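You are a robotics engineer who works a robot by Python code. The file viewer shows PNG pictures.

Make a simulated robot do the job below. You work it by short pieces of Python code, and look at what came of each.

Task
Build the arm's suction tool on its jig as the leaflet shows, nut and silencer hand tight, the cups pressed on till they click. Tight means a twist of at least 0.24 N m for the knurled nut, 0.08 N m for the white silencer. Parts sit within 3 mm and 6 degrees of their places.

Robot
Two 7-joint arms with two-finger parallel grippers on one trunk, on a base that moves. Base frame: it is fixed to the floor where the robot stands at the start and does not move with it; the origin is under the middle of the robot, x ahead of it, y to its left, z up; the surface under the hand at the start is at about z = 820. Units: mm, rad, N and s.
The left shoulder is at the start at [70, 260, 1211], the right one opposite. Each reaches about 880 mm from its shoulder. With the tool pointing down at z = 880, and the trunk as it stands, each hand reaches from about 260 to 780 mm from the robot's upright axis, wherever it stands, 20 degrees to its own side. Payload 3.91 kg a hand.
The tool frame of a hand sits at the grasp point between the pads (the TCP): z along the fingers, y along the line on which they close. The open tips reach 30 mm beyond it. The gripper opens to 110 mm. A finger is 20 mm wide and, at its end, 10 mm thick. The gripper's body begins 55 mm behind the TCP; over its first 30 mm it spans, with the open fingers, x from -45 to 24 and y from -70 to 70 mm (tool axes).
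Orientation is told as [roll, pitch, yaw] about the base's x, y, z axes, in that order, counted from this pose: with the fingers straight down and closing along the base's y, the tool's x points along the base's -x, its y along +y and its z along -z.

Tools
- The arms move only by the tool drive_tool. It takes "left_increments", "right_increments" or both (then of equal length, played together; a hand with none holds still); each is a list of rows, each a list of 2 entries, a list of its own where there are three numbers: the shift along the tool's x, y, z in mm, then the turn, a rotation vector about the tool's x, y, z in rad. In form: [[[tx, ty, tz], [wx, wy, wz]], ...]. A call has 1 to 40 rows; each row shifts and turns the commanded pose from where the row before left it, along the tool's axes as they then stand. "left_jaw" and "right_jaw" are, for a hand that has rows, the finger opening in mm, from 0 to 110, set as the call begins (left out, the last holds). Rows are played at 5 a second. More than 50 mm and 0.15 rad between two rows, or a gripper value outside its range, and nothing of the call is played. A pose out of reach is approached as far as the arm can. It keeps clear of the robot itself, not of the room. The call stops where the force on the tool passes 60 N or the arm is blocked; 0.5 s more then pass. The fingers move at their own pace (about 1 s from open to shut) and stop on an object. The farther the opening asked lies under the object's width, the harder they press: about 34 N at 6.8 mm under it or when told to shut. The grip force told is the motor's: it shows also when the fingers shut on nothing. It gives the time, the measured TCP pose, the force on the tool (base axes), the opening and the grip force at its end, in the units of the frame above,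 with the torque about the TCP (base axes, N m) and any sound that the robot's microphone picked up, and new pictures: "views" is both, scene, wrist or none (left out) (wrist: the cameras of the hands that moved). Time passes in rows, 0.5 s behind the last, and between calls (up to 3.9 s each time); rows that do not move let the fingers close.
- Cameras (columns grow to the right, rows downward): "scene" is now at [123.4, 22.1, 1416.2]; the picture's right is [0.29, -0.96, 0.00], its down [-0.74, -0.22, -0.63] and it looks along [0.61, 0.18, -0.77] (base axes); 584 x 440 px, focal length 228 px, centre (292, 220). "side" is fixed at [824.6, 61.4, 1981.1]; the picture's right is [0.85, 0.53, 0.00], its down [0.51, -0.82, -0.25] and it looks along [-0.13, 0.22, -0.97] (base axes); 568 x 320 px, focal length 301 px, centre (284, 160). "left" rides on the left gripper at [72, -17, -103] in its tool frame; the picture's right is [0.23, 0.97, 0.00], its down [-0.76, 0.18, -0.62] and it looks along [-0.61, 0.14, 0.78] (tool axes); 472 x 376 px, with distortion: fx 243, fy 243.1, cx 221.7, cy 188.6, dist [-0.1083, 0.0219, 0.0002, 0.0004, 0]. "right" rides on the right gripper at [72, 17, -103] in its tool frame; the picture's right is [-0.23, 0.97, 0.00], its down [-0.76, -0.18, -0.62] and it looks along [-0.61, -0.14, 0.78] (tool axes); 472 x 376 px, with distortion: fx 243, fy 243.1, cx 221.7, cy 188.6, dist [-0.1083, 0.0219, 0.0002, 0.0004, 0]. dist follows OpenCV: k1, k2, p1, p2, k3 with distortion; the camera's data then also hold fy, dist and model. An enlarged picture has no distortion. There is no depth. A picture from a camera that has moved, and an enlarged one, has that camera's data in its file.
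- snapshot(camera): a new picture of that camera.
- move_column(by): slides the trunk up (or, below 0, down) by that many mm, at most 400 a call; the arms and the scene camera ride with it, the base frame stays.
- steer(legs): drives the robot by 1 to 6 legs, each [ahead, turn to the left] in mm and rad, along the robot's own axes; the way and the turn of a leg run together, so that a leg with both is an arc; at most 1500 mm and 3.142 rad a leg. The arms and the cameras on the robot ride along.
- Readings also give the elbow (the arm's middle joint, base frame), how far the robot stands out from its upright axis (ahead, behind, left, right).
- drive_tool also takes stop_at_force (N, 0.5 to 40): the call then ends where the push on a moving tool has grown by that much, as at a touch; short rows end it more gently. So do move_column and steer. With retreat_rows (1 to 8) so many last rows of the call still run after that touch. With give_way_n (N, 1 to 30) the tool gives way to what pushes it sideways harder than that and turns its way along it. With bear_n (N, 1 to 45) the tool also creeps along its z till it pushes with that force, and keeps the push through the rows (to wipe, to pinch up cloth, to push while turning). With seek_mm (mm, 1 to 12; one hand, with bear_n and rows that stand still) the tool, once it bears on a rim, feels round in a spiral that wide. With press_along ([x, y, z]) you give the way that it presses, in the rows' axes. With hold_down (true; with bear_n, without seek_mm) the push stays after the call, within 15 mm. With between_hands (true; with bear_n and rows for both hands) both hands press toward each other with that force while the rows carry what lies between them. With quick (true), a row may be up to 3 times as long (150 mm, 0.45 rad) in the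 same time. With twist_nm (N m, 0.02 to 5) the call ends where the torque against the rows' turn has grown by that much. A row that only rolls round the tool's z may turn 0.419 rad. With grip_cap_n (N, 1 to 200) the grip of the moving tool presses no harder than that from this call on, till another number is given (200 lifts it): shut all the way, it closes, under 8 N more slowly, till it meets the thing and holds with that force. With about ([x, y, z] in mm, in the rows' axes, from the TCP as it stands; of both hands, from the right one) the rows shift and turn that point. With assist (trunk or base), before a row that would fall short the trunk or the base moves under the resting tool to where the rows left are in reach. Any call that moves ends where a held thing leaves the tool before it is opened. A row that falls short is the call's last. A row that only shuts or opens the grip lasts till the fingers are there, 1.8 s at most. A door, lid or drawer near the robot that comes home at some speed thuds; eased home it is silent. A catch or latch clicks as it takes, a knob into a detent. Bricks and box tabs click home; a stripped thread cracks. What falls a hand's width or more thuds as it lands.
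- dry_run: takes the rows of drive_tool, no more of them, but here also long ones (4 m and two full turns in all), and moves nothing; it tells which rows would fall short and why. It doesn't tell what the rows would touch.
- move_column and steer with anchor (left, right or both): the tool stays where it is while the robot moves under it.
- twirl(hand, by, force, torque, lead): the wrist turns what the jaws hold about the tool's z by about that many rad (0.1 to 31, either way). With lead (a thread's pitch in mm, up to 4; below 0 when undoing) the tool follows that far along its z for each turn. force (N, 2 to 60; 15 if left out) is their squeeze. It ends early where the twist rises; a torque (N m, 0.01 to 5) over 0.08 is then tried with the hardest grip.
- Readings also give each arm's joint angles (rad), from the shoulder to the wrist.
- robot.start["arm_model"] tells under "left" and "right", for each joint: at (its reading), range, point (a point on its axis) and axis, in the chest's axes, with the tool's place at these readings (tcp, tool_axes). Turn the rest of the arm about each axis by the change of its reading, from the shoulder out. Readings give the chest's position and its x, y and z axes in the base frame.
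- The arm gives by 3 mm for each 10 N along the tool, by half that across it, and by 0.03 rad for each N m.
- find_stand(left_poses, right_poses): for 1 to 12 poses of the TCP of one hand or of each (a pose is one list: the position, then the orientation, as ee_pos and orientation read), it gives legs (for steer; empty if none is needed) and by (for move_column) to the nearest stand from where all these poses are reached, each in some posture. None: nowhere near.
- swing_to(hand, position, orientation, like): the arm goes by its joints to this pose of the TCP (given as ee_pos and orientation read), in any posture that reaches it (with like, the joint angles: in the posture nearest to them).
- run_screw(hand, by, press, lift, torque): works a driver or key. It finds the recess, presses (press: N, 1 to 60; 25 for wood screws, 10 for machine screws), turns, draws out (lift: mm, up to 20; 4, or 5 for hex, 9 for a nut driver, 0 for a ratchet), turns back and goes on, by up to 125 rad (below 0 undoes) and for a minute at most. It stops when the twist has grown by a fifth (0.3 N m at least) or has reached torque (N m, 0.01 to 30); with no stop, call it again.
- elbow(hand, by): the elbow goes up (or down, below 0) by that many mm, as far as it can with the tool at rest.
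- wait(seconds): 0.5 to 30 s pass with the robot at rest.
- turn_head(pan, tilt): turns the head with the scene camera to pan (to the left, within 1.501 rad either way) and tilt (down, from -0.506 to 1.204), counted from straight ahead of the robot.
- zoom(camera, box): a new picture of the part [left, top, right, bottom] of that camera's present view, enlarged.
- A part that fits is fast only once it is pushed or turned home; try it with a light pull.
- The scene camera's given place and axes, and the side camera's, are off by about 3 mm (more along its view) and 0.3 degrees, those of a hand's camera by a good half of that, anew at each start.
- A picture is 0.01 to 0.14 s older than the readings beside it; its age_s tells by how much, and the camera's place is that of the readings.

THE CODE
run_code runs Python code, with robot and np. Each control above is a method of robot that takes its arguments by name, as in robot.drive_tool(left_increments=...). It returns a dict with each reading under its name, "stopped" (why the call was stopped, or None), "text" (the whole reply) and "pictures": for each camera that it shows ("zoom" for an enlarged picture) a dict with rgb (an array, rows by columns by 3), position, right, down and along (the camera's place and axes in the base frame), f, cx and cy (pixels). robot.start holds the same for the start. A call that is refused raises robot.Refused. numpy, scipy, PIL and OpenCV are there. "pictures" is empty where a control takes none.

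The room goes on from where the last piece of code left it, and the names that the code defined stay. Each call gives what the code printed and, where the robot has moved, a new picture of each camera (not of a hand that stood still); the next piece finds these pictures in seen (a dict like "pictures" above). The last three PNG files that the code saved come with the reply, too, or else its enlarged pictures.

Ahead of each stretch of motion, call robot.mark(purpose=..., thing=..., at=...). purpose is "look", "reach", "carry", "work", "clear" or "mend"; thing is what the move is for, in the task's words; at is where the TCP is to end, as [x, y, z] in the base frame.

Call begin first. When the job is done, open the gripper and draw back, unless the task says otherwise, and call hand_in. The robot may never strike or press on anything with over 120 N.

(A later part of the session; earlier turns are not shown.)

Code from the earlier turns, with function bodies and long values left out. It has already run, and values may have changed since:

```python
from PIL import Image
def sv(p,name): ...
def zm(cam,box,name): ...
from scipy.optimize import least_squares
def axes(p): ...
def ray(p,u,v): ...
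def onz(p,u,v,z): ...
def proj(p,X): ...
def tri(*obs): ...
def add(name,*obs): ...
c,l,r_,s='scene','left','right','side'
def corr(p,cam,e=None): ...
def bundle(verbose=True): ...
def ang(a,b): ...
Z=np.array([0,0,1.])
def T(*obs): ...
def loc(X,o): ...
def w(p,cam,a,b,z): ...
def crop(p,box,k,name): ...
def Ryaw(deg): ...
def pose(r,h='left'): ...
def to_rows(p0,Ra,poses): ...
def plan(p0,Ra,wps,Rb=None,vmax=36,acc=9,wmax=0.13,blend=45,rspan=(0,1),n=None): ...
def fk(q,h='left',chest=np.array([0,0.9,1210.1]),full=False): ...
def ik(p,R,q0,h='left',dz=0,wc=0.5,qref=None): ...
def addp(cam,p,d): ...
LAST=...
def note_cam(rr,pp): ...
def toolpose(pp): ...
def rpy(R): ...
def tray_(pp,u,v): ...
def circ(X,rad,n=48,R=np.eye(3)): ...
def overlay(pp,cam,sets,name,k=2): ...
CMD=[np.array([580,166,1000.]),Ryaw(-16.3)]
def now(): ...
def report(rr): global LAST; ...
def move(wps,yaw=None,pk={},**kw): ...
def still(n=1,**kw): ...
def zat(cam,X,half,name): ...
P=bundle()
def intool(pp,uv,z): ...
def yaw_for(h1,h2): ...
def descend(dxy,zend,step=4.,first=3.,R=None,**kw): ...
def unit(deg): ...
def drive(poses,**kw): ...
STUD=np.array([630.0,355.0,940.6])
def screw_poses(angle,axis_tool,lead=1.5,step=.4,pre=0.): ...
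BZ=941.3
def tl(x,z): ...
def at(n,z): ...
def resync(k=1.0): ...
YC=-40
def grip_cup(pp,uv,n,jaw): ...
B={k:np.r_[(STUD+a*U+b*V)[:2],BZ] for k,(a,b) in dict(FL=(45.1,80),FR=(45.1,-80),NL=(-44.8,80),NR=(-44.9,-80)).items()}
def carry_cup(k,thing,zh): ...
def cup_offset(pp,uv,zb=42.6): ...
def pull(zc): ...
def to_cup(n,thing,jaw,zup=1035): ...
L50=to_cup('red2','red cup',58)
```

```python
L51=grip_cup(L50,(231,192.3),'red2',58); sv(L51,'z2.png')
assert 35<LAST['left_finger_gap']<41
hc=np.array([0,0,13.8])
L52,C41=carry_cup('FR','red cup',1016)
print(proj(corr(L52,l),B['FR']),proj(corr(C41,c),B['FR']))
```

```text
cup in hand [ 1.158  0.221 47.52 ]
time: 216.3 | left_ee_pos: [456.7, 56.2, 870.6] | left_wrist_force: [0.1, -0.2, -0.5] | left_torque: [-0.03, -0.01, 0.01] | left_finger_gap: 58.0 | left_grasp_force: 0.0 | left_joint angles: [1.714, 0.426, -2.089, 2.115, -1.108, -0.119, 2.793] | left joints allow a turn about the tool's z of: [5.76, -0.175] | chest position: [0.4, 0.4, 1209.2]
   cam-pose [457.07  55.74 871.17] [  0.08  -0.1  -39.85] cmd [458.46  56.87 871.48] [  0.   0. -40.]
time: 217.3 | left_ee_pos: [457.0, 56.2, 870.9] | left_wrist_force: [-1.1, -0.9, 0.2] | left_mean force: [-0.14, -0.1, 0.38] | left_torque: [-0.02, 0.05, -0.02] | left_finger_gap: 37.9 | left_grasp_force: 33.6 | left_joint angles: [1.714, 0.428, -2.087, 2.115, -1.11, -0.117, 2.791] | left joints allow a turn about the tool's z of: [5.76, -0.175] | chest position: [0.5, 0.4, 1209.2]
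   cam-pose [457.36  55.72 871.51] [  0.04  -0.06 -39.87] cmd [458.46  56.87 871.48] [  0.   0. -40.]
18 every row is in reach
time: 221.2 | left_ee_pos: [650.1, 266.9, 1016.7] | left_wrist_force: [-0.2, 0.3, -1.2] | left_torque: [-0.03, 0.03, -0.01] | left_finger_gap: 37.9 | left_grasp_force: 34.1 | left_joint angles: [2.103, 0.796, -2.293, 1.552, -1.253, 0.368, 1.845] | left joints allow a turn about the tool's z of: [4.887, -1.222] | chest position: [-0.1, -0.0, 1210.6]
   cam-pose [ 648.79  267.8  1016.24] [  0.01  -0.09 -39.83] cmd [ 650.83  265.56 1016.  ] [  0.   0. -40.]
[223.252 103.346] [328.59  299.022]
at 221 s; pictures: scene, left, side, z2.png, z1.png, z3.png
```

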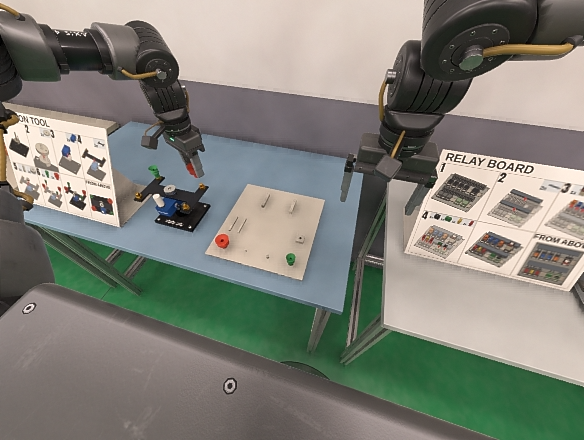

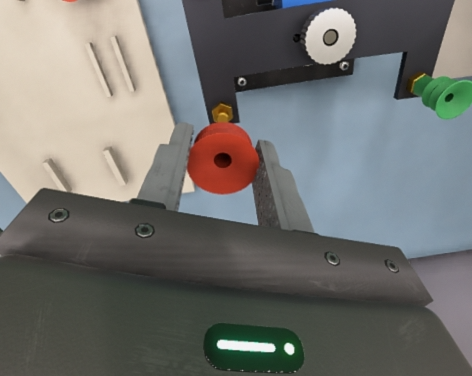

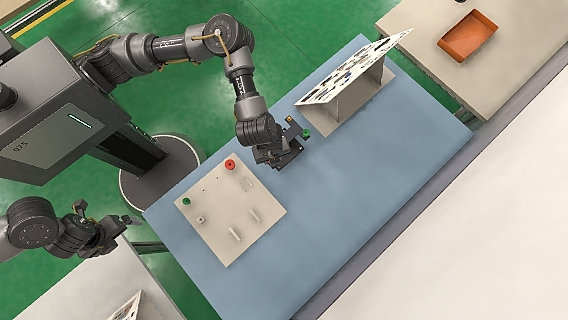

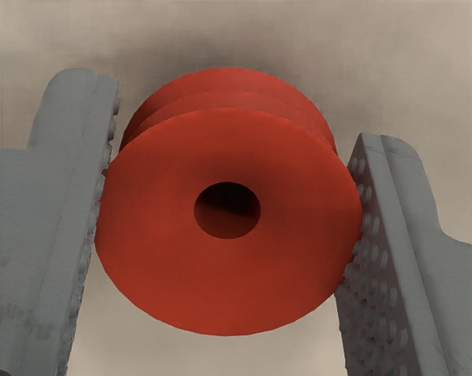

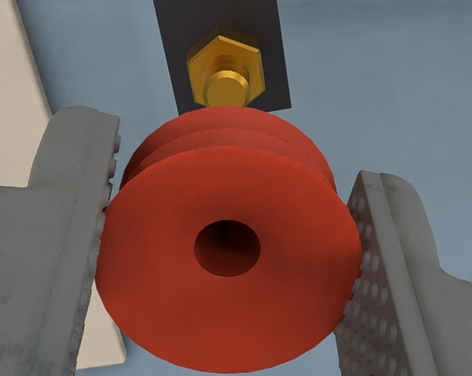

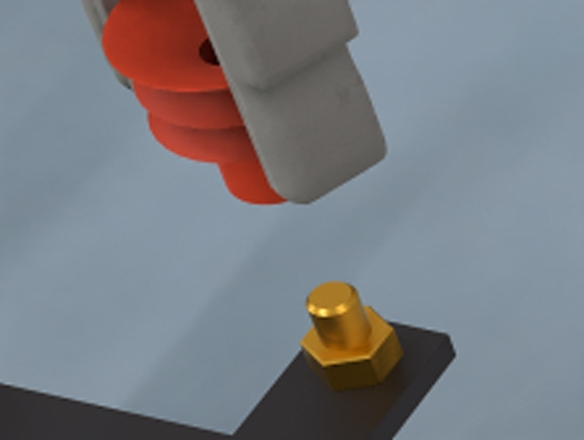

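```python
hc=intool(L52,(227.5,248.3),13.9); print(hc)
d=cup_offset(L52,(228,93.5),42.9)
LA=zat('left',STUD,22,'z1.png')
move([np.r_[CMD[0][:2]+d[:2],987.5]],pk=dict(acc=6))
LB_=zat('left',STUD,22,'z2.png'); C42=zat('scene',B['FR']+10*Z,36,'z3.png')
print(proj(corr(LA,l),STUD),proj(corr(LB_,l),STUD))
```

```text
[ 0.072 -0.199 13.9  ]
barb [649.393 267.381 941.225] offset [  0.724  -0.276 -32.113]
time: 222.7 | left_ee_pos: [651.5, 265.7, 987.8] | left_wrist_force: [-0.2, 0.2, -0.6] | left_torque: [-0.06, 0.01, 0.04] | left_finger_gap: 37.9 | left_grasp_force: 34.0 | left_joint angles: [2.042, 0.805, -2.286, 1.55, -1.211, 0.328, 1.854] | left joints allow a turn about the tool's z of: [4.887, -1.222] | chest position: [-0.1, -0.0, 1210.6]
   cam-pose [650.49 266.86 986.85] [  0.03  -0.09 -39.87] cmd [651.56 265.28 987.5 ] [  0.   0. -40.]
[229.015 199.736] [227.283 202.023]
at 223 s; pictures: scene, left, side, z1.png, z2.png, z3.png
```

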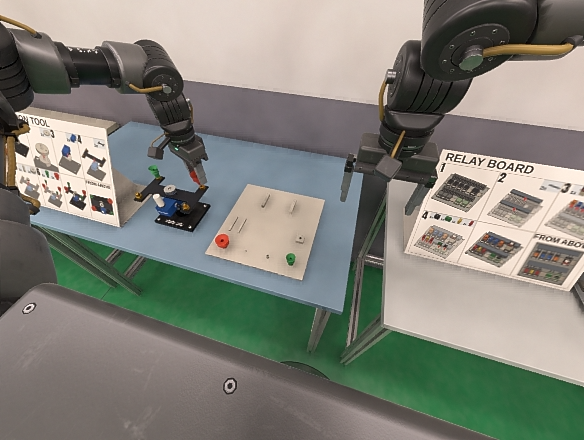

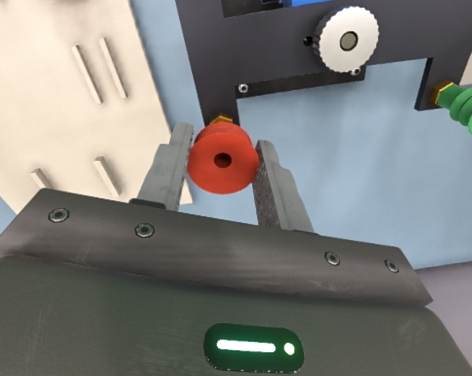

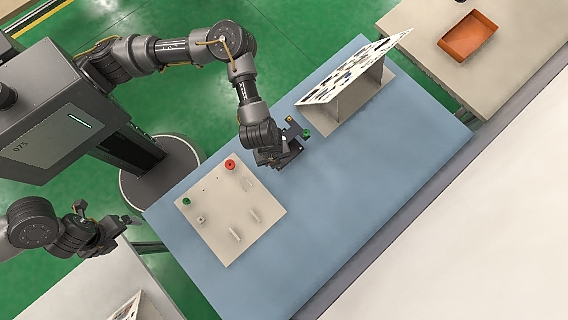

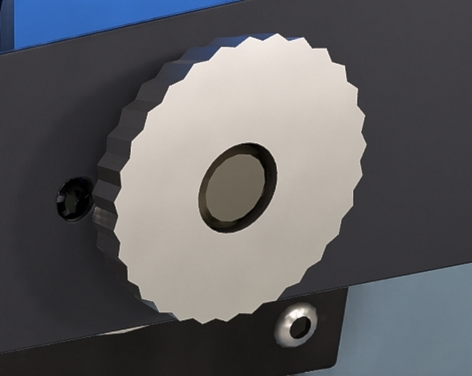

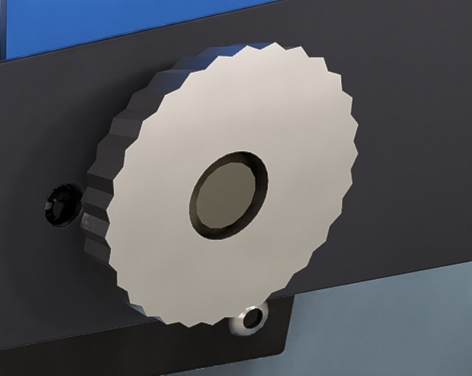

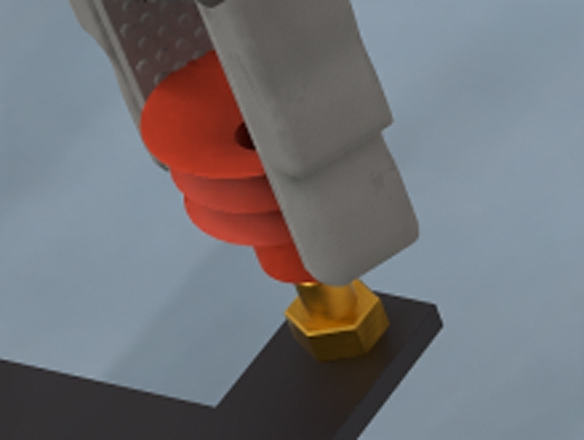

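```python
L53=zm('left',[165,95,285,195],'z1.png')
crop(L53,(156,30,316,130),5,'z1.png'); crop(L52,(156,10,316,110),5,'z2.png')
s0=intool(LA,(238,188),75.3); s1=intool(LB_,(229,195),46.4); b0=intool(L52,(228,93.5),75.0)
print(s1-s0,b0+s1-s0-hc)
```

```text
[  1.168  -0.965 -28.9  ] [ 0.49  -0.723 32.2  ]
at 223 s; pictures: z1.png, z2.png
```

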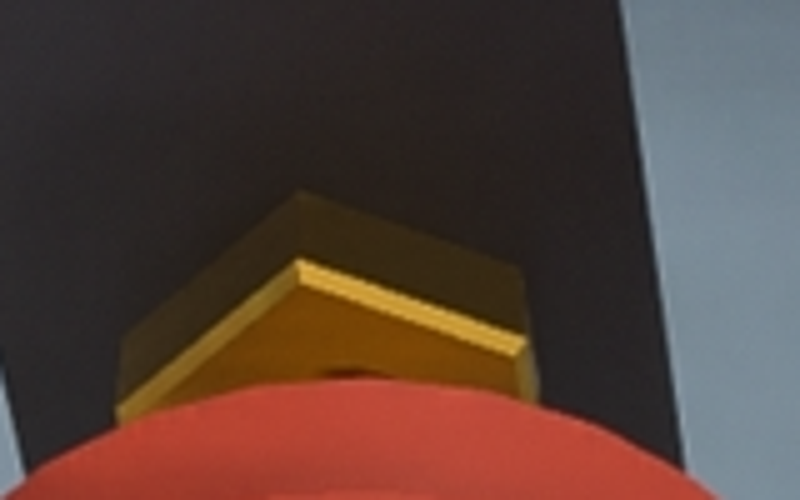

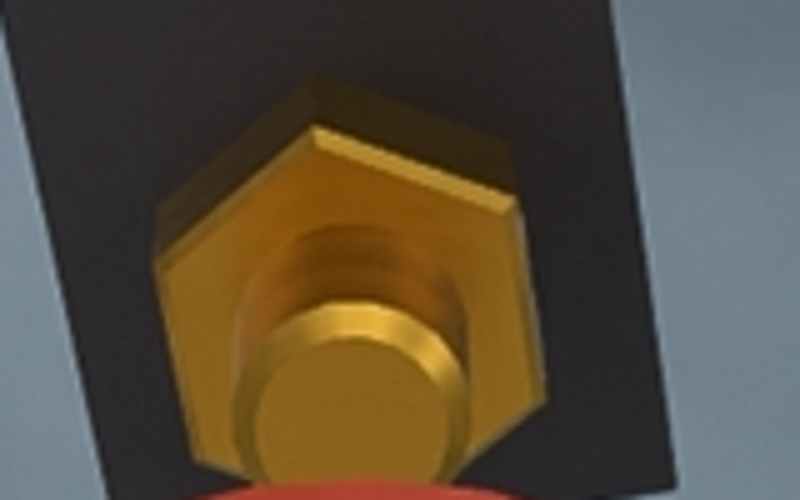

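```python
b0=intool(L52,(226,94.4),75.0)
a0=np.array([intool(L52,uv,85.6) for uv in [(218.4,34.8),(259,49)]]); a1=np.array([intool(L53,uv,56.7) for uv in [(215.6,81.2),(261,97.2)]])
e=b0+(a1-a0).mean(0)-hc; print(e); d=CMD[1]@np.r_[e[:2],0]
def zmeas(): return (now()[0][2]+LAST['left_ee_pos'][2])/2
def seat(d,k,thing):
    rr=descend(d[:2],976,first=0.8,step=2.2,stop_at_force=6)
    if zmeas()>980: print('not entered'); return False
    robot.mark(purpose='work',thing=thing,at=[float(B[k][0]),float(B[k][1]),974])
    f=np.array(rr['left_wrist_force'])
    rr=descend(np.clip(f[:2]*.15,-.6,.6),965.5,first=1.5,step=1.5,stop_at_force=24)
    if 'snap' not in rr['text'] and 'click' not in rr['text']: print('no click'); return False
    pull(zmeas()+1.8); return True
ok=seat(d,'FR','red cup')
C42=zat('scene',B['FR']+10*Z,36,'z3.png')
```

```text
[ 0.405 -0.803 32.2  ]
time: 224.2 | left_ee_pos: [650.2, 266.0, 975.4] | left_wrist_force: [-1.1, 0.1, 1.4] | left_torque: [-0.02, 0.02, 0.01] | left_finger_gap: 37.9 | left_grasp_force: 34.2 | left_joint angles: [2.018, 0.808, -2.283, 1.55, -1.196, 0.311, 1.857] | left joints allow a turn about the tool's z of: [4.887, -1.222] | chest position: [-0.3, -0.0, 1210.6]
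   cam-pose [650.34 266.16 975.98] [ -0.12  -0.15 -39.81] cmd [650.73 264.93 976.  ] [  0.   0. -40.]
time: 225.8 | left_ee_pos: [649.3, 265.4, 975.8] | left_wrist_force: [0.6, 2.5, 20.6] | left_torque: [-0.04, 0.14, 0.03] | left_finger_gap: 37.9 | left_grasp_force: 33.7 | left_joint angles: [2.007, 0.808, -2.279, 1.541, -1.192, 0.311, 1.852] | left joints allow a turn about the tool's z of: [4.887, -1.222] | chest position: [-2.4, 0.4, 1209.4] | heard: snap
   cam-pose [649.36 265.41 975.37] [ -0.21  -0.32 -39.65] cmd [650.57 264.94 965.5 ] [  0.   0. -40.]
time: 226.9 | left_ee_pos: [649.4, 265.5, 975.9] | left_wrist_force: [-0.5, 1.7, -5.0] | left_mean force: [-0.82, 1.64, -3.22] | left_torque: [-0.12, 0.02, 0.02] | left_finger_gap: 37.9 | left_grasp_force: 33.7 | left_joint angles: [2.012, 0.81, -2.274, 1.552, -1.199, 0.309, 1.857] | left joints allow a turn about the tool's z of: [4.887, -1.222] | chest position: [1.0, 1.0, 1208.7]
   cam-pose [650.06 266.61 975.24] [ -0.33  -0.25 -39.76] cmd [650.57 264.94 977.39] [  0.   0. -40.]
at 227 s; pictures: scene, left, side, z3.png
```

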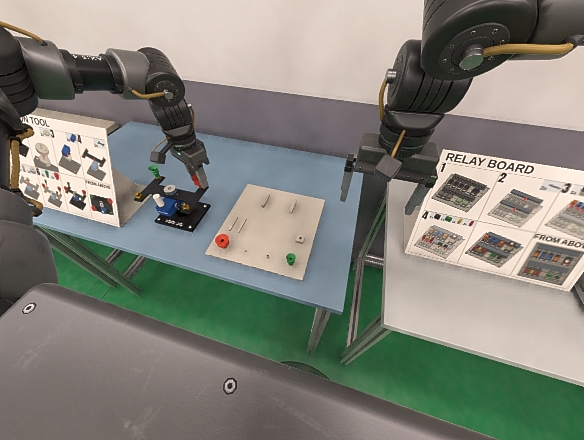

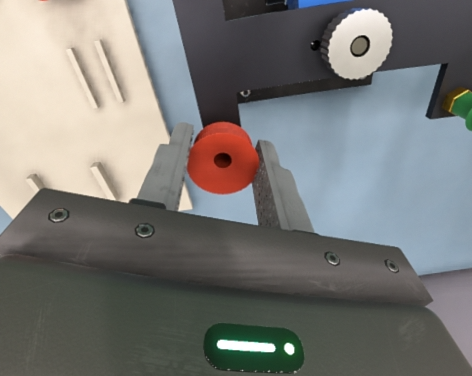

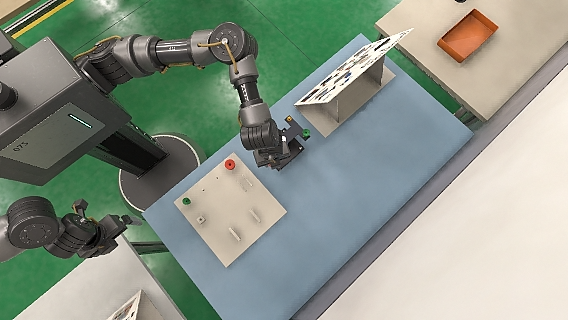

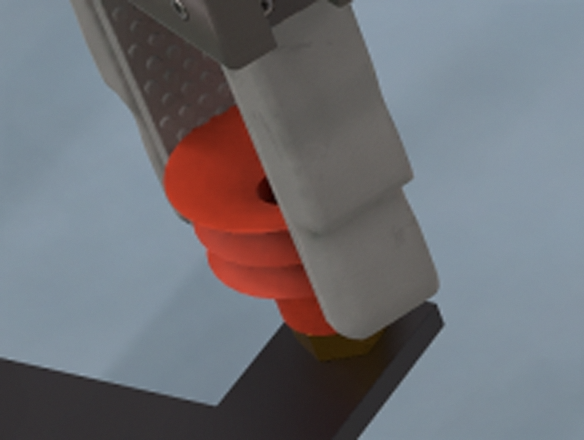

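```python
L54=to_cup('red1','red cup',58,zup=1040)
C43=zat('scene',STUD,90,'z3.png')
```

```text
15 every row is in reach
time: 231.4 | left_ee_pos: [498.1, 190.8, 905.5] | left_wrist_force: [0.3, 0.7, -0.1] | left_torque: [-0.03, 0.04, 0.04] | left_finger_gap: 57.9 | left_grasp_force: 0.1 | left_joint angles: [1.848, 0.822, -2.155, 2.162, -1.154, -0.049, 2.44] | left joints allow a turn about the tool's z of: [5.411, -0.524] | chest position: [0.7, 0.5, 1208.4]
   cam-pose [500.13 189.31 905.26] [ -0.01   0.04 -39.74] cmd [498.96 190.09 905.  ] [  0.   0. -40.]
[229.247 188.381]
at 231 s; pictures: scene, left, side, z1.png, z3.png
```

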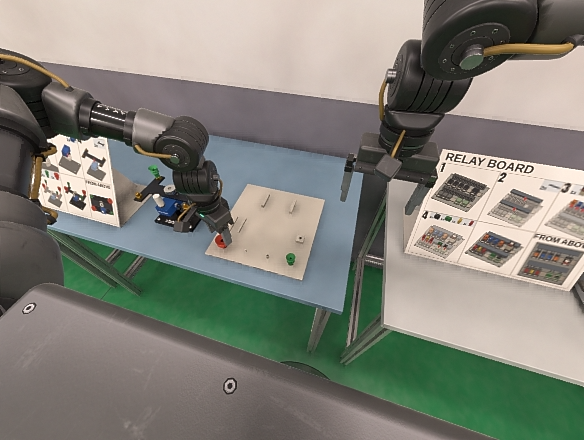

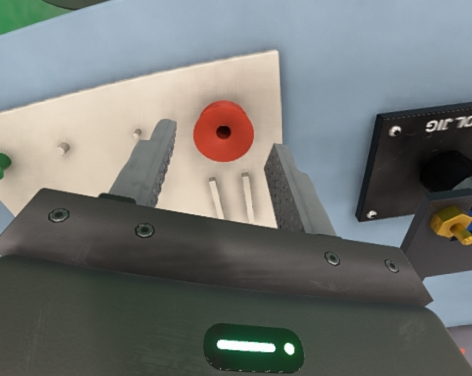

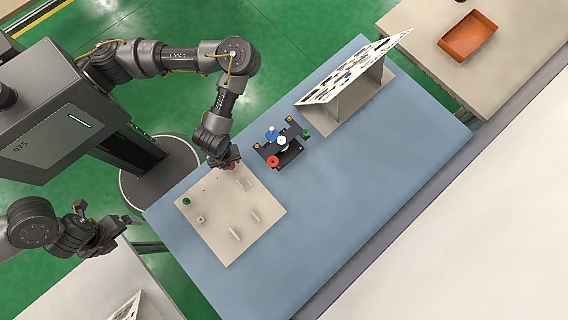

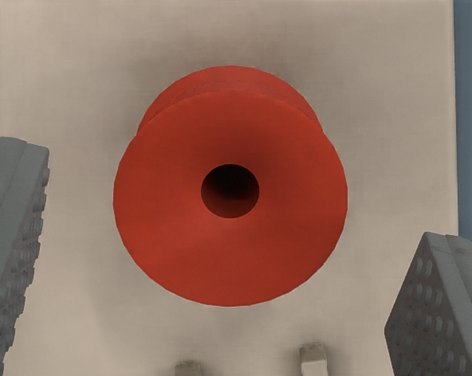

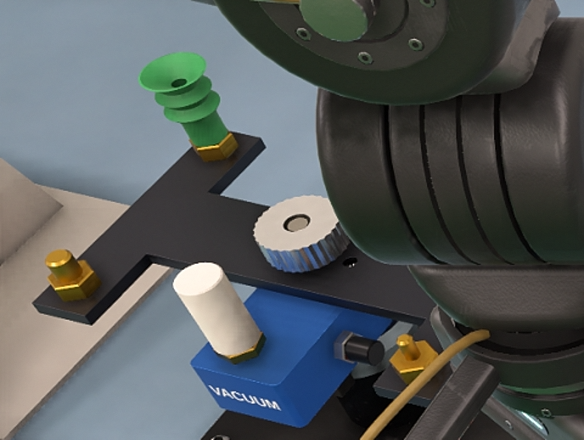

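```python
L55=grip_cup(L54,(230,191),'red1',58); sv(L55,'z2.png')
assert 35<LAST['left_finger_gap']<41
zg=(2*zmeas()+CMD[0][2])/3-857.0; print(zg)
hc=np.array([0,0,zg])
L56,C44=carry_cup('NL','red cup',1016)
print(proj(corr(L56,l),B['NL']),proj(corr(C44,c),B['NL']))
crop(L56,(156,10,316,110),5,'z2.png')
```

```text
cup in hand [ 0.915  0.101 48.469]
time: 232.9 | left_ee_pos: [497.5, 190.7, 870.7] | left_wrist_force: [0.0, 0.4, -0.4] | left_torque: [0.01, 0.01, -0.01] | left_finger_gap: 57.9 | left_grasp_force: 0.0 | left_joint angles: [1.758, 0.812, -2.166, 2.121, -1.112, -0.122, 2.407] | left joints allow a turn about the tool's z of: [5.411, -0.524] | chest position: [0.6, 0.5, 1208.4]
   cam-pose [497.91 190.42 869.85] [  0.21   0.03 -39.73] cmd [498.29 190.77 870.53] [  0.   0. -40.]
time: 234.0 | left_ee_pos: [497.6, 189.5, 871.4] | left_wrist_force: [-0.3, 0.2, -0.5] | left_mean force: [0.04, 0.06, 0.05] | left_torque: [0.01, 0.01, -0.02] | left_finger_gap: 37.9 | left_grasp_force: 34.3 | left_joint angles: [1.758, 0.813, -2.166, 2.119, -1.112, -0.12, 2.405] | left joints allow a turn about the tool's z of: [5.411, -0.524] | chest position: [0.7, -0.0, 1209.0]
   cam-pose [500.05 190.97 870.05] [  0.09  -0.08 -39.69] cmd [498.29 190.77 870.53] [  0.   0. -40.]
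13.66096819831398
18 every row is in reach
time: 237.9 | left_ee_pos: [608.0, 445.0, 1015.9] | left_wrist_force: [-0.4, -0.1, -0.4] | left_torque: [-0.03, -0.03, 0.01] | left_finger_gap: 37.9 | left_grasp_force: 33.9 | left_joint angles: [2.283, 1.14, -2.424, 1.489, -1.408, 0.29, 1.415] | left joints allow a turn about the tool's z of: [4.363, -1.571] | chest position: [1.5, -0.9, 1209.6]
   cam-pose [ 609.68  446.48 1015.67] [  0.12   0.07 -39.7 ] cmd [ 609.45  444.36 1016.  ] [  0.   0. -40.]
[217.974  95.632] [349.055 293.635]
at 238 s; pictures: scene, left, side, z1.png, z3.png, z2.png
```

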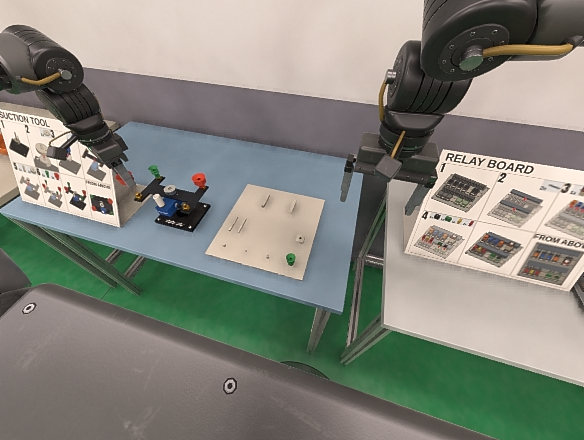

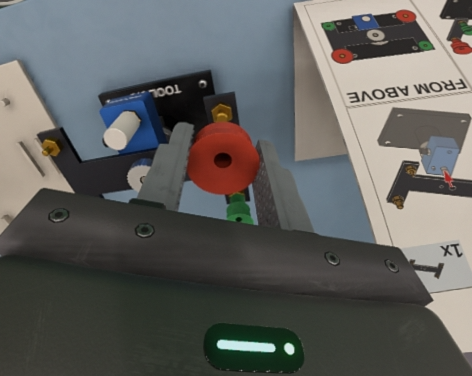

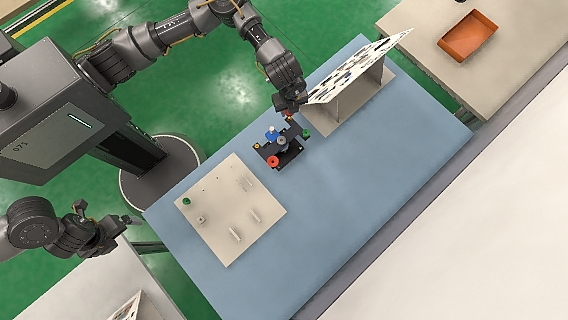

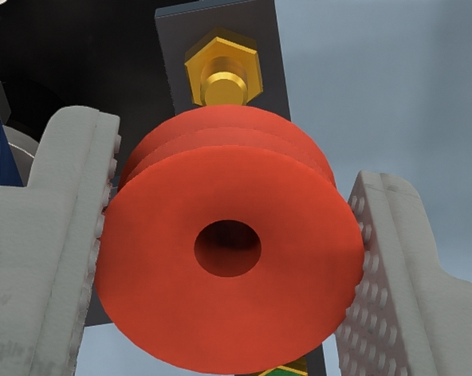

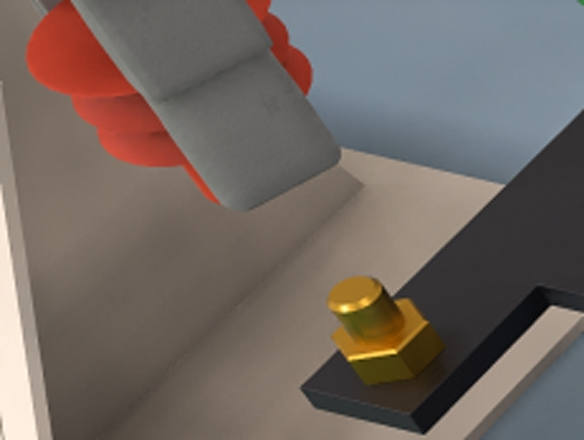

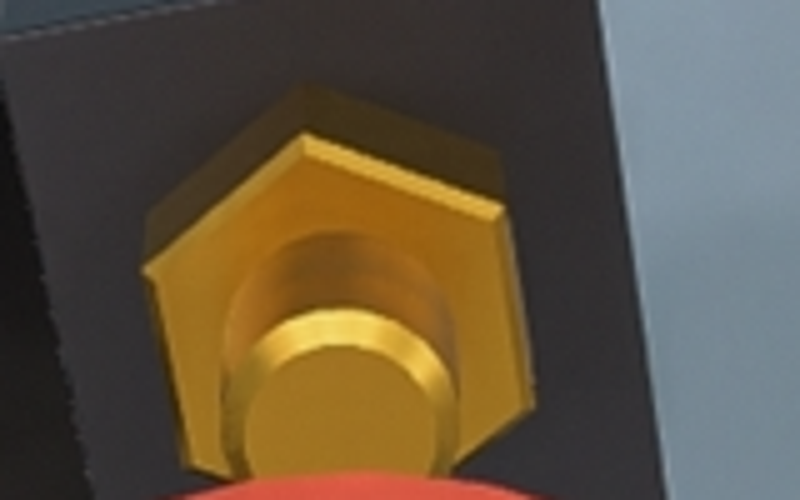

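```python
LL=zm('left',[315,0,450,110],'z2.png'); Image.fromarray(LL['rgb'][::-1,::-1]).save('z2.png')
hc=intool(L56,(227.7,248.3),13.3); print(hc)
z0=(2*zmeas()+CMD[0][2])/3
d=cup_offset(L56,(223.8,95.8),42.6)
move([np.r_[CMD[0][:2]+d[:2],987.5]],pk=dict(acc=6))
z1_=(2*zmeas()+CMD[0][2])/3
L57=zm('left',[165,95,285,195],'z1.png'); crop(L57,(156,30,316,130),5,'z1.png')
C45=zat('scene',B['NL']+10*Z,36,'z3.png')
```

```text
[ 0.444 -0.256 13.3  ]
barb [610.092 445.385 941.115] offset [  0.904  -1.282 -31.958]
time: 239.4 | left_ee_pos: [609.8, 443.5, 988.2] | left_wrist_force: [0.5, -0.1, 0.0] | left_torque: [-0.01, 0.01, -0.02] | left_finger_gap: 37.9 | left_grasp_force: 34.0 | left_joint angles: [2.211, 1.15, -2.412, 1.497, -1.346, 0.262, 1.436] | left joints allow a turn about the tool's z of: [4.363, -1.571] | chest position: [1.3, -0.8, 1209.6]
   cam-pose [609.84 444.3  988.2 ] [  0.07  -0.04 -39.76] cmd [610.36 443.08 987.5 ] [  0.   0. -40.]
at 239 s; pictures: scene, left, side, z2.png, z1.png, z3.png
```

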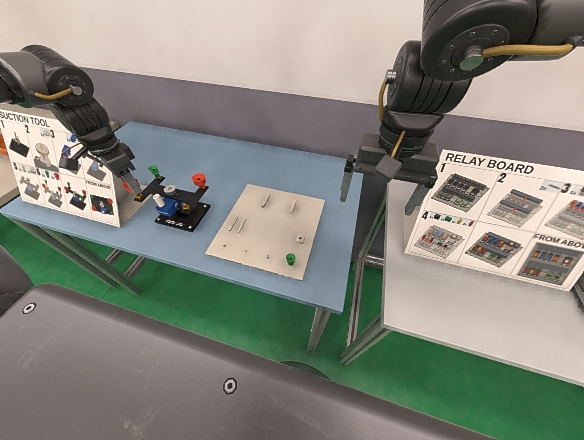

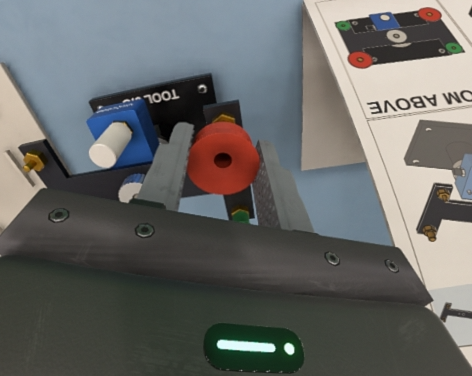

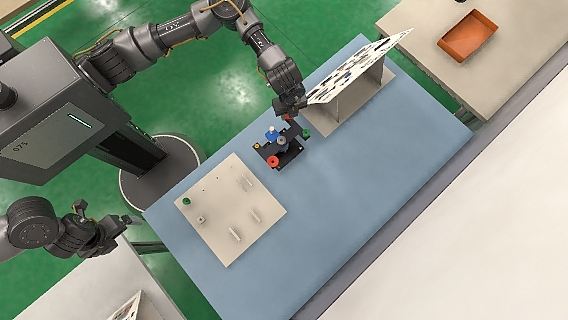

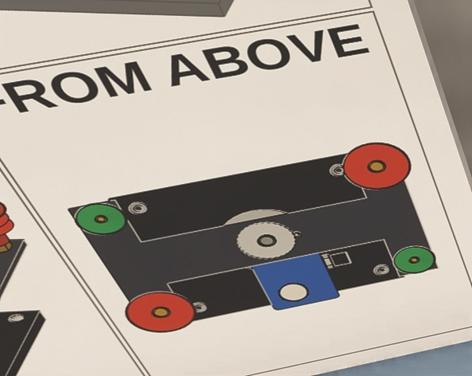

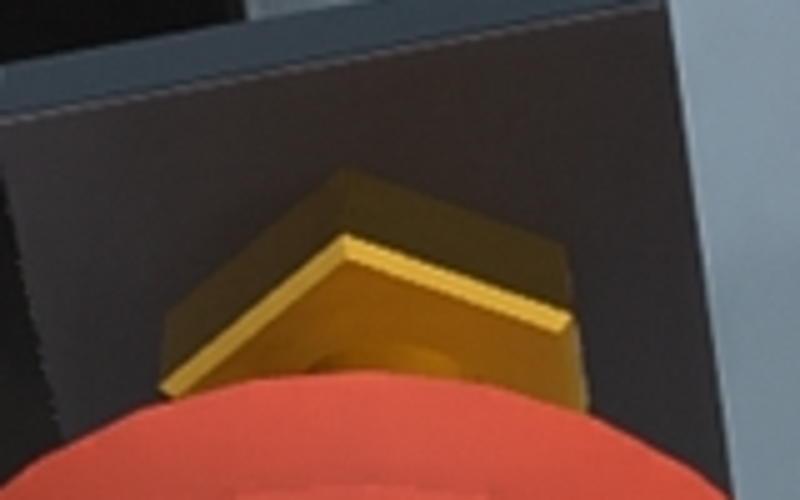

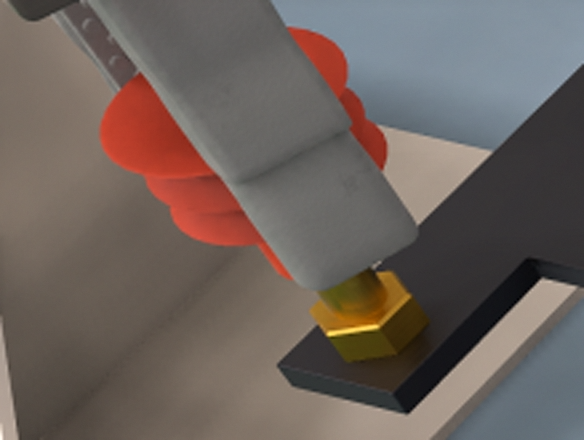

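```python
def resid(pa,top,ca,pb,cb,za,zb):
    fa=lambda uv:(uv[0]/5+155.6,uv[1]/5+pa[1]-.4); fb=lambda uv:(uv[0]/5+155.6,uv[1]/5+pb[1]-.4)
    b0=intool(pa[0],fa(top),za-BZ)
    a0=np.array([intool(pa[0],fa(uv),za-BZ+10.6) for uv in ca]); a1=np.array([intool(pb[0],fb(uv),zb-BZ+10.6) for uv in cb])
    e=b0+(a1-a0).mean(0)-hc; print('left over',e[:2]); return CMD[1]@np.r_[e[:2],0]
d=resid((L56,10),(341,431),[(303,133),(503,205),(143,270)],(L57,30),[(345,234),(571,314),(159,388)],z0,z1_)
ok=seat(d,'NL','red cup')
C45=zat('scene',B['NL']+10*Z,36,'z3.png')
```

```text
left over [1.103 0.74 ]
time: 240.9 | left_ee_pos: [609.3, 443.8, 976.3] | left_wrist_force: [-0.1, -0.1, 0.8] | left_torque: [-0.02, 0.03, 0.02] | left_finger_gap: 37.9 | left_grasp_force: 33.6 | left_joint angles: [2.183, 1.155, -2.41, 1.496, -1.321, 0.251, 1.436] | left joints allow a turn about the tool's z of: [4.363, -1.571] | chest position: [1.3, -0.9, 1209.6]
   cam-pose [610.16 445.36 976.  ] [  0.07   0.03 -39.87] cmd [609.99 444.35 976.  ] [  0.   0. -40.]
time: 242.7 | left_ee_pos: [608.3, 444.5, 973.8] | left_wrist_force: [-0.1, 5.1, 18.7] | left_torque: [0.08, 0.04, -0.05] | left_finger_gap: 37.9 | left_grasp_force: 33.9 | left_joint angles: [2.169, 1.155, -2.407, 1.492, -1.311, 0.244, 1.436] | left joints allow a turn about the tool's z of: [4.363, -1.571] | chest position: [-2.0, -1.7, 1211.2] | heard: snap
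   cam-pose [608.91 445.24 974.3 ] [  0.43  -0.19 -39.68] cmd [609.97 444.34 965.5 ] [  0.   0. -40.]
time: 243.7 | left_ee_pos: [608.5, 444.6, 973.9] | left_wrist_force: [-1.2, -1.6, -5.0] | left_mean force: [-1.05, -2.27, -4.73] | left_torque: [0.05, -0.08, -0.03] | left_finger_gap: 37.9 | left_grasp_force: 34.0 | left_joint angles: [2.176, 1.161, -2.402, 1.503, -1.321, 0.241, 1.44] | left joints allow a turn about the tool's z of: [4.363, -1.571] | chest position: [0.2, 0.3, 1210.7]
   cam-pose [609.16 444.05 973.94] [  0.39   0.01 -39.74] cmd [609.97 444.34 975.85] [  0.   0. -40.]
at 244 s; pictures: scene, left, side, z3.png
```

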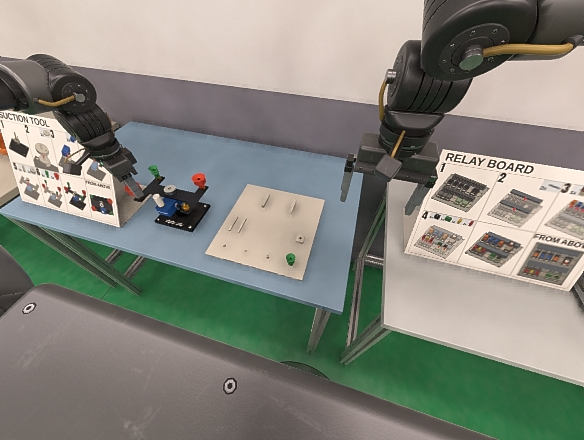

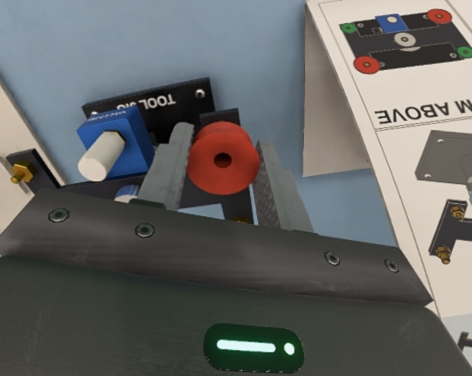

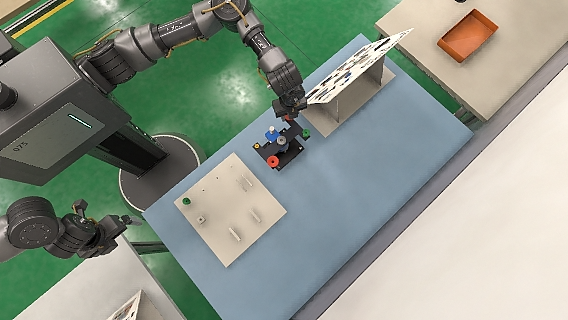

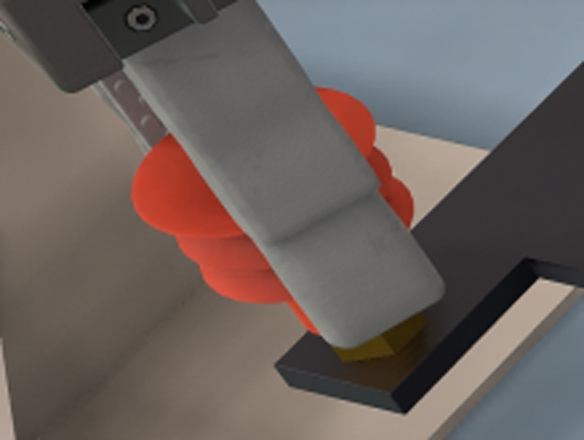

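```python
g=P['green2']; YC=-58
robot.mark(purpose='reach',thing='green cup',at=[float(g[0]),float(g[1]),871])
poses=[(CMD[0].copy(),CMD[1].copy())]+plan(CMD[0],CMD[1],[np.r_[CMD[0][:2],1042],np.r_[g[:2],950],np.r_[g[:2],905]],Ryaw(YC),rspan=(.2,.9),blend=35,wmax=.148)
dr=robot.dry_run(left_increments=to_rows(*CMD,poses)); print(len(poses),dr['text'])
assert 'fall short' not in dr['text']
drive(poses,left_jaw=54)
L58=zm('left',[165,85,285,180],'z1.png'); print(proj(corr(L58,l),g))
C46=zat('scene',STUD,95,'z3.png')
```

```text
25 every row is in reach
time: 249.9 | left_ee_pos: [440.0, -9.9, 905.9] | left_wrist_force: [-0.4, 0.0, 0.1] | left_torque: [0.01, -0.01, 0.01] | left_finger_gap: 54.0 | left_grasp_force: 0.1 | left_joint angles: [1.806, 0.234, -2.059, 2.073, -1.086, 0.003, 2.635] | left joints allow a turn about the tool's z of: [5.585, -0.349] | chest position: [-0.3, 0.2, 1208.4]
   cam-pose [440.94 -11.3  905.91] [  0.1    0.11 -57.65] cmd [439.29 -11.14 905.  ] [  0.   0. -58.]
[221.7   188.901]
at 250 s; pictures: scene, left, side, z1.png, z3.png
```

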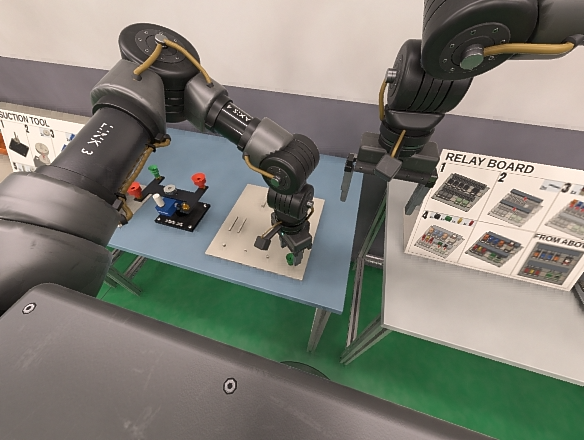

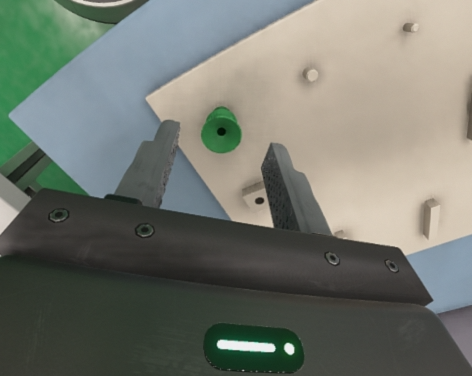

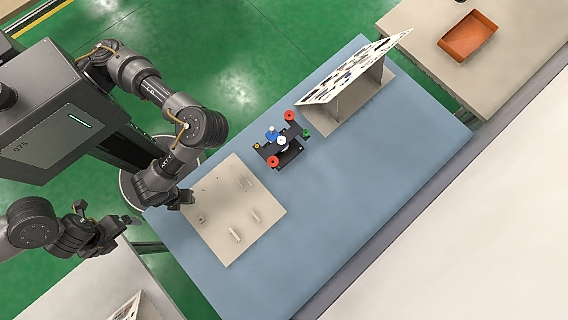

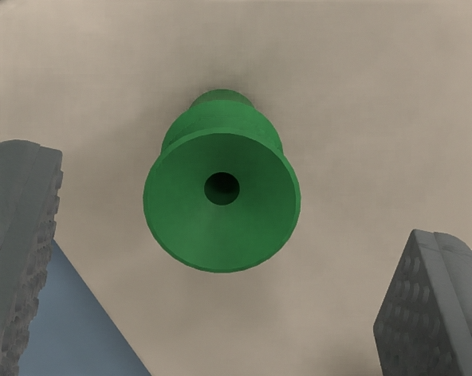

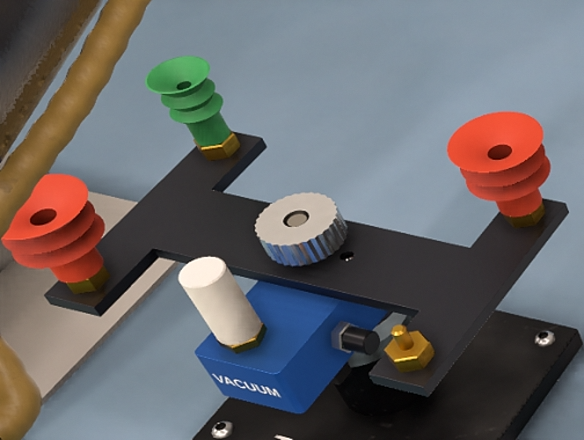

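```python
L59=grip_cup(L58,(222,188.7),'green2',42)
assert 22<LAST['left_finger_gap']<28
zg=(2*zmeas()+CMD[0][2])/3-857.2; print(zg)
tgt=B['NR'].copy(); tgt[2]=1008
robot.mark(purpose='carry',thing='green cup',at=[float(tgt[0]),float(tgt[1]),975])
poses=plan(CMD[0],CMD[1],[np.r_[CMD[0][:2],955],np.r_[tgt[:2],1050],tgt],Ryaw(YC),blend=50)
dr=robot.dry_run(left_increments=to_rows(*CMD,poses+[(np.r_[tgt[:2],965],Ryaw(YC))])); print(len(poses),dr['text'])
assert 'fall short' not in dr['text']
drive(poses); z0=(2*zmeas()+CMD[0][2])/3
L60=zm('left',[165,95,285,195],'z1.png'); crop(L60,(156,30,316,130),5,'z2.png')
C47=zat('scene',B['NR']+18*Z,42,'z3.png')
```

```text
cup in hand [ 1.115 -1.39  48.257]
time: 251.2 | left_ee_pos: [439.0, -10.4, 872.1] | left_wrist_force: [0.7, -0.1, 0.0] | left_torque: [-0.01, 0.01, -0.02] | left_finger_gap: 42.0 | left_grasp_force: 0.1 | left_joint angles: [1.73, 0.222, -2.089, 2.032, -1.072, -0.063, 2.606] | left joints allow a turn about the tool's z of: [5.585, -0.349] | chest position: [-0.1, 0.2, 1208.3]
   cam-pose [440.06 -10.66 873.16] [  0.1    0.15 -57.57] cmd [437.54 -10.86 870.74] [  0.   0. -58.]
time: 252.0 | left_ee_pos: [440.1, -10.2, 872.3] | left_wrist_force: [0.5, 0.7, 1.0] | left_mean force: [0.39, 0.02, 0.1] | left_torque: [0.04, -0.03, 0.01] | left_finger_gap: 24.9 | left_grasp_force: 34.4 | left_joint angles: [1.73, 0.222, -2.089, 2.033, -1.073, -0.066, 2.608] | left joints allow a turn about the tool's z of: [5.585, -0.349] | chest position: [-0.3, 0.2, 1208.4]
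   cam-pose [439.25 -11.44 872.24] [  0.03   0.07 -57.66] cmd [437.54 -10.86 870.74] [  0.   0. -58.]
14.560832839733962
18 every row is in reach
time: 256.1 | left_ee_pos: [564.1, 291.5, 1009.4] | left_wrist_force: [-0.2, 0.4, 0.6] | left_torque: [0.03, -0.02, -0.02] | left_finger_gap: 24.9 | left_grasp_force: 34.6 | left_joint angles: [2.197, 1.005, -2.271, 1.941, -1.314, 0.243, 1.705] | left joints allow a turn about the tool's z of: [4.712, -1.222] | chest position: [-0.6, -0.7, 1209.4]
   cam-pose [ 563.27  292.19 1008.59] [  0.03   0.04 -57.68] cmd [ 564.45  290.82 1008.  ] [  0.   0. -58.]
at 256 s; pictures: scene, left, side, z1.png, z2.png, z3.png
```

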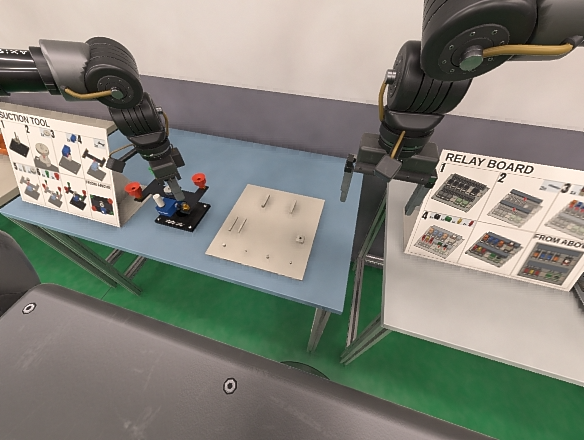

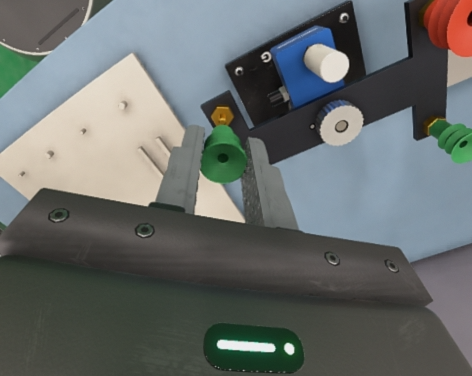

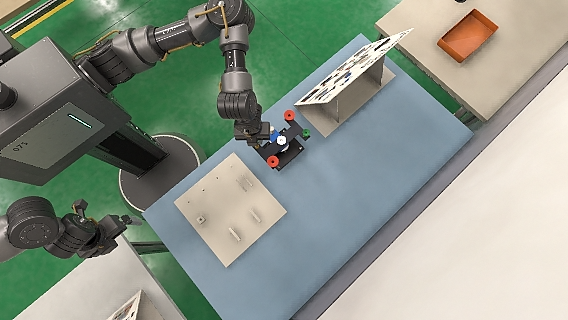

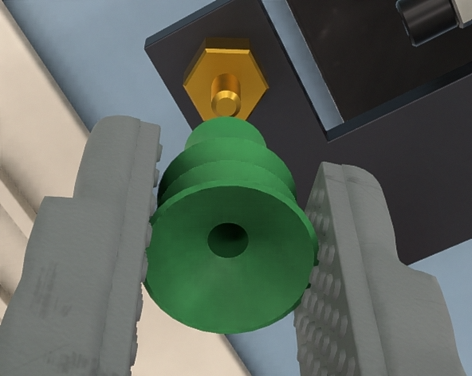

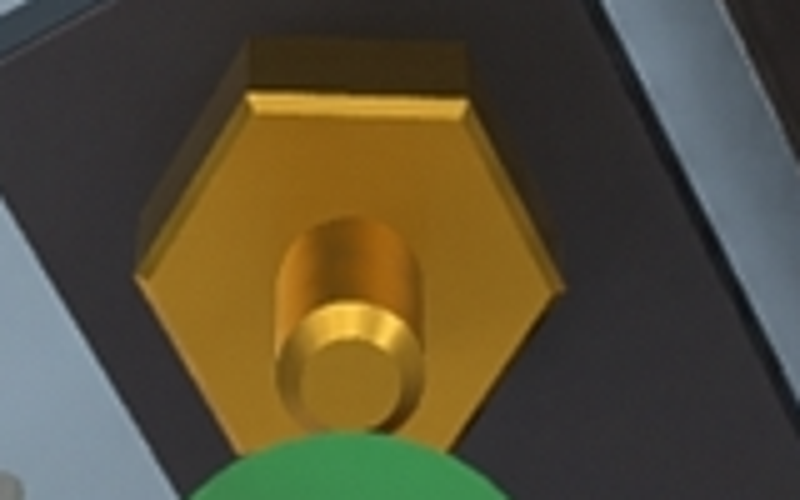

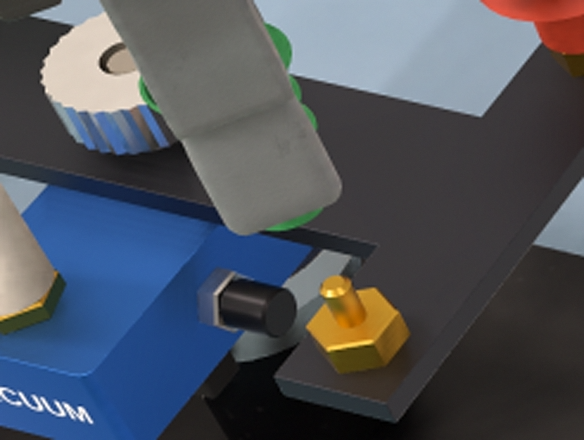

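```python
htop=intool(L60,(228,240.5),zg)
pts=np.array([intool(L60,uv,zg+29) for uv in [(225.6,116.2),(194.6,128.6),(256.8,128.6),(205.6,120.3),(245.6,120.6)]])
cc=least_squares(lambda x:np.linalg.norm(pts[:,:2]-x,axis=1)-7.15,htop[:2]); print(htop,cc.x,cc.fun)
hc=np.r_[cc.x,zg]
d=cup_offset(L60,(350/5+155.6,384/5+29.6),zg+29)
move([np.r_[CMD[0][:2]+d[:2],987.5]],pk=dict(acc=6))
z1_=(2*zmeas()+CMD[0][2])/3
L61=zm('left',[165,95,285,195],'z1.png'); crop(L61,(156,50,316,150),5,'z1.png')
C48=zat('scene',B['NR']+10*Z,36,'z3.png')
```

```text
[ 1.048 -0.352 14.561] [ 1.171 -0.821] [-0.109  0.055  0.084  0.033 -0.013]
barb [562.956 291.752 941.224] offset [  0.996  -1.021 -23.801]
time: 257.4 | left_ee_pos: [564.2, 289.3, 988.3] | left_wrist_force: [0.7, -1.0, 0.3] | left_torque: [-0.01, -0.02, 0.0] | left_finger_gap: 24.9 | left_grasp_force: 33.5 | left_joint angles: [2.142, 1.004, -2.271, 1.936, -1.278, 0.202, 1.709] | left joints allow a turn about the tool's z of: [4.712, -1.222] | chest position: [-0.7, -0.8, 1209.4]
   cam-pose [566.38 289.52 988.52] [ -0.01  -0.   -57.64] cmd [565.45 289.8  987.5 ] [  0.   0. -58.]
at 257 s; pictures: scene, left, side, z1.png, z3.png
```

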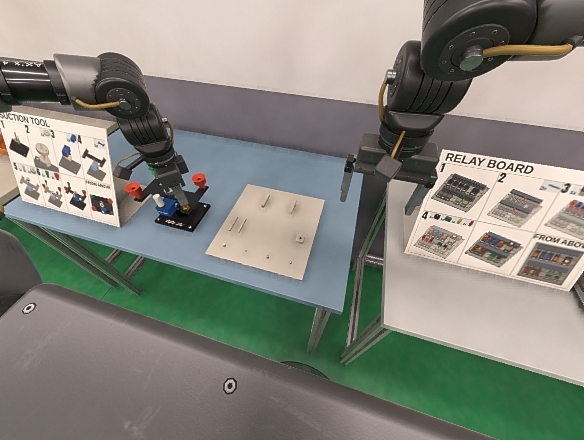

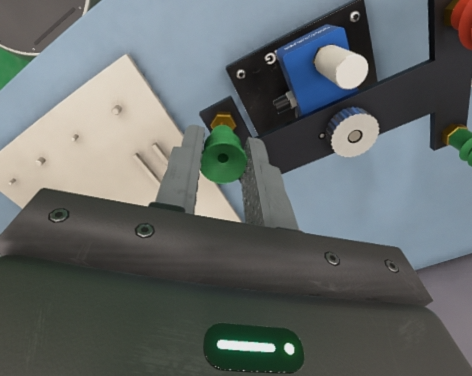

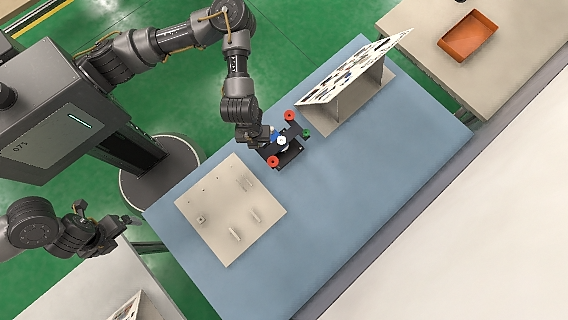

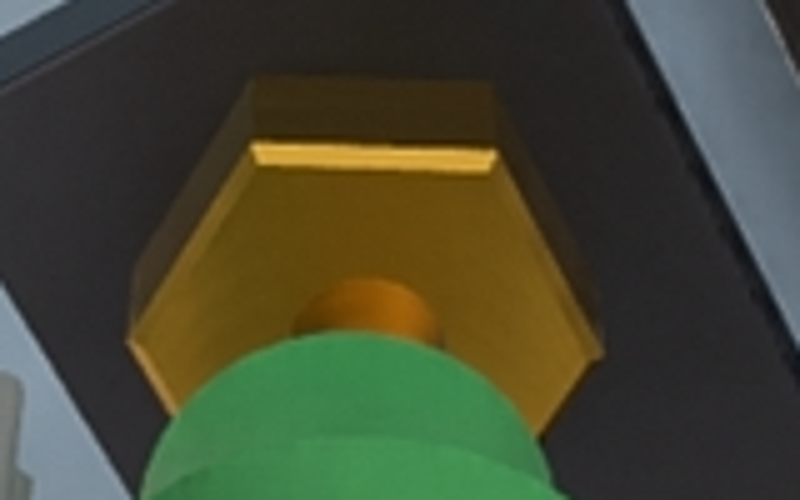

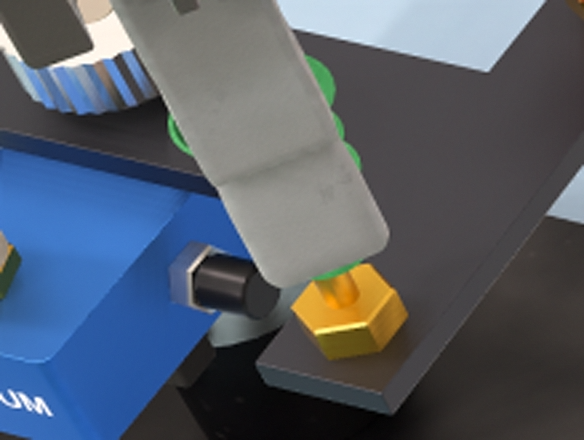

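```python
d=resid((L60,30),(350,384),[(246,92),(469,99),(136,277),(566,291)],(L61,50),[(250,141),(497,150),(128,342),(605,357)],z0,z1_)
ok=seat(d,'NR','green cup')
C48=zat('scene',B['NR']+10*Z,36,'z3.png')
```

```text
left over [0.549 0.455]
time: 258.9 | left_ee_pos: [564.5, 291.1, 982.7] | left_wrist_force: [-2.1, 0.8, -0.2] | left_torque: [0.0, 0.08, -0.03] | left_finger_gap: 24.9 | left_grasp_force: 34.4 | left_joint angles: [2.129, 1.007, -2.271, 1.932, -1.272, 0.195, 1.703] | left joints allow a turn about the tool's z of: [4.712, -1.222] | chest position: [-0.3, 0.6, 1209.1] | stopped in row 5 (left hand): the force on the tool changed by as much as was asked; the commanded pose now lies on the row's line, as far along as the tool got
   cam-pose [565.21 291.   983.75] [  0.    -0.02 -57.65] cmd [565.54 290.5  976.  ] [  0.   0. -58.]
not entered
at 259 s; pictures: scene, left, side, z3.png
```

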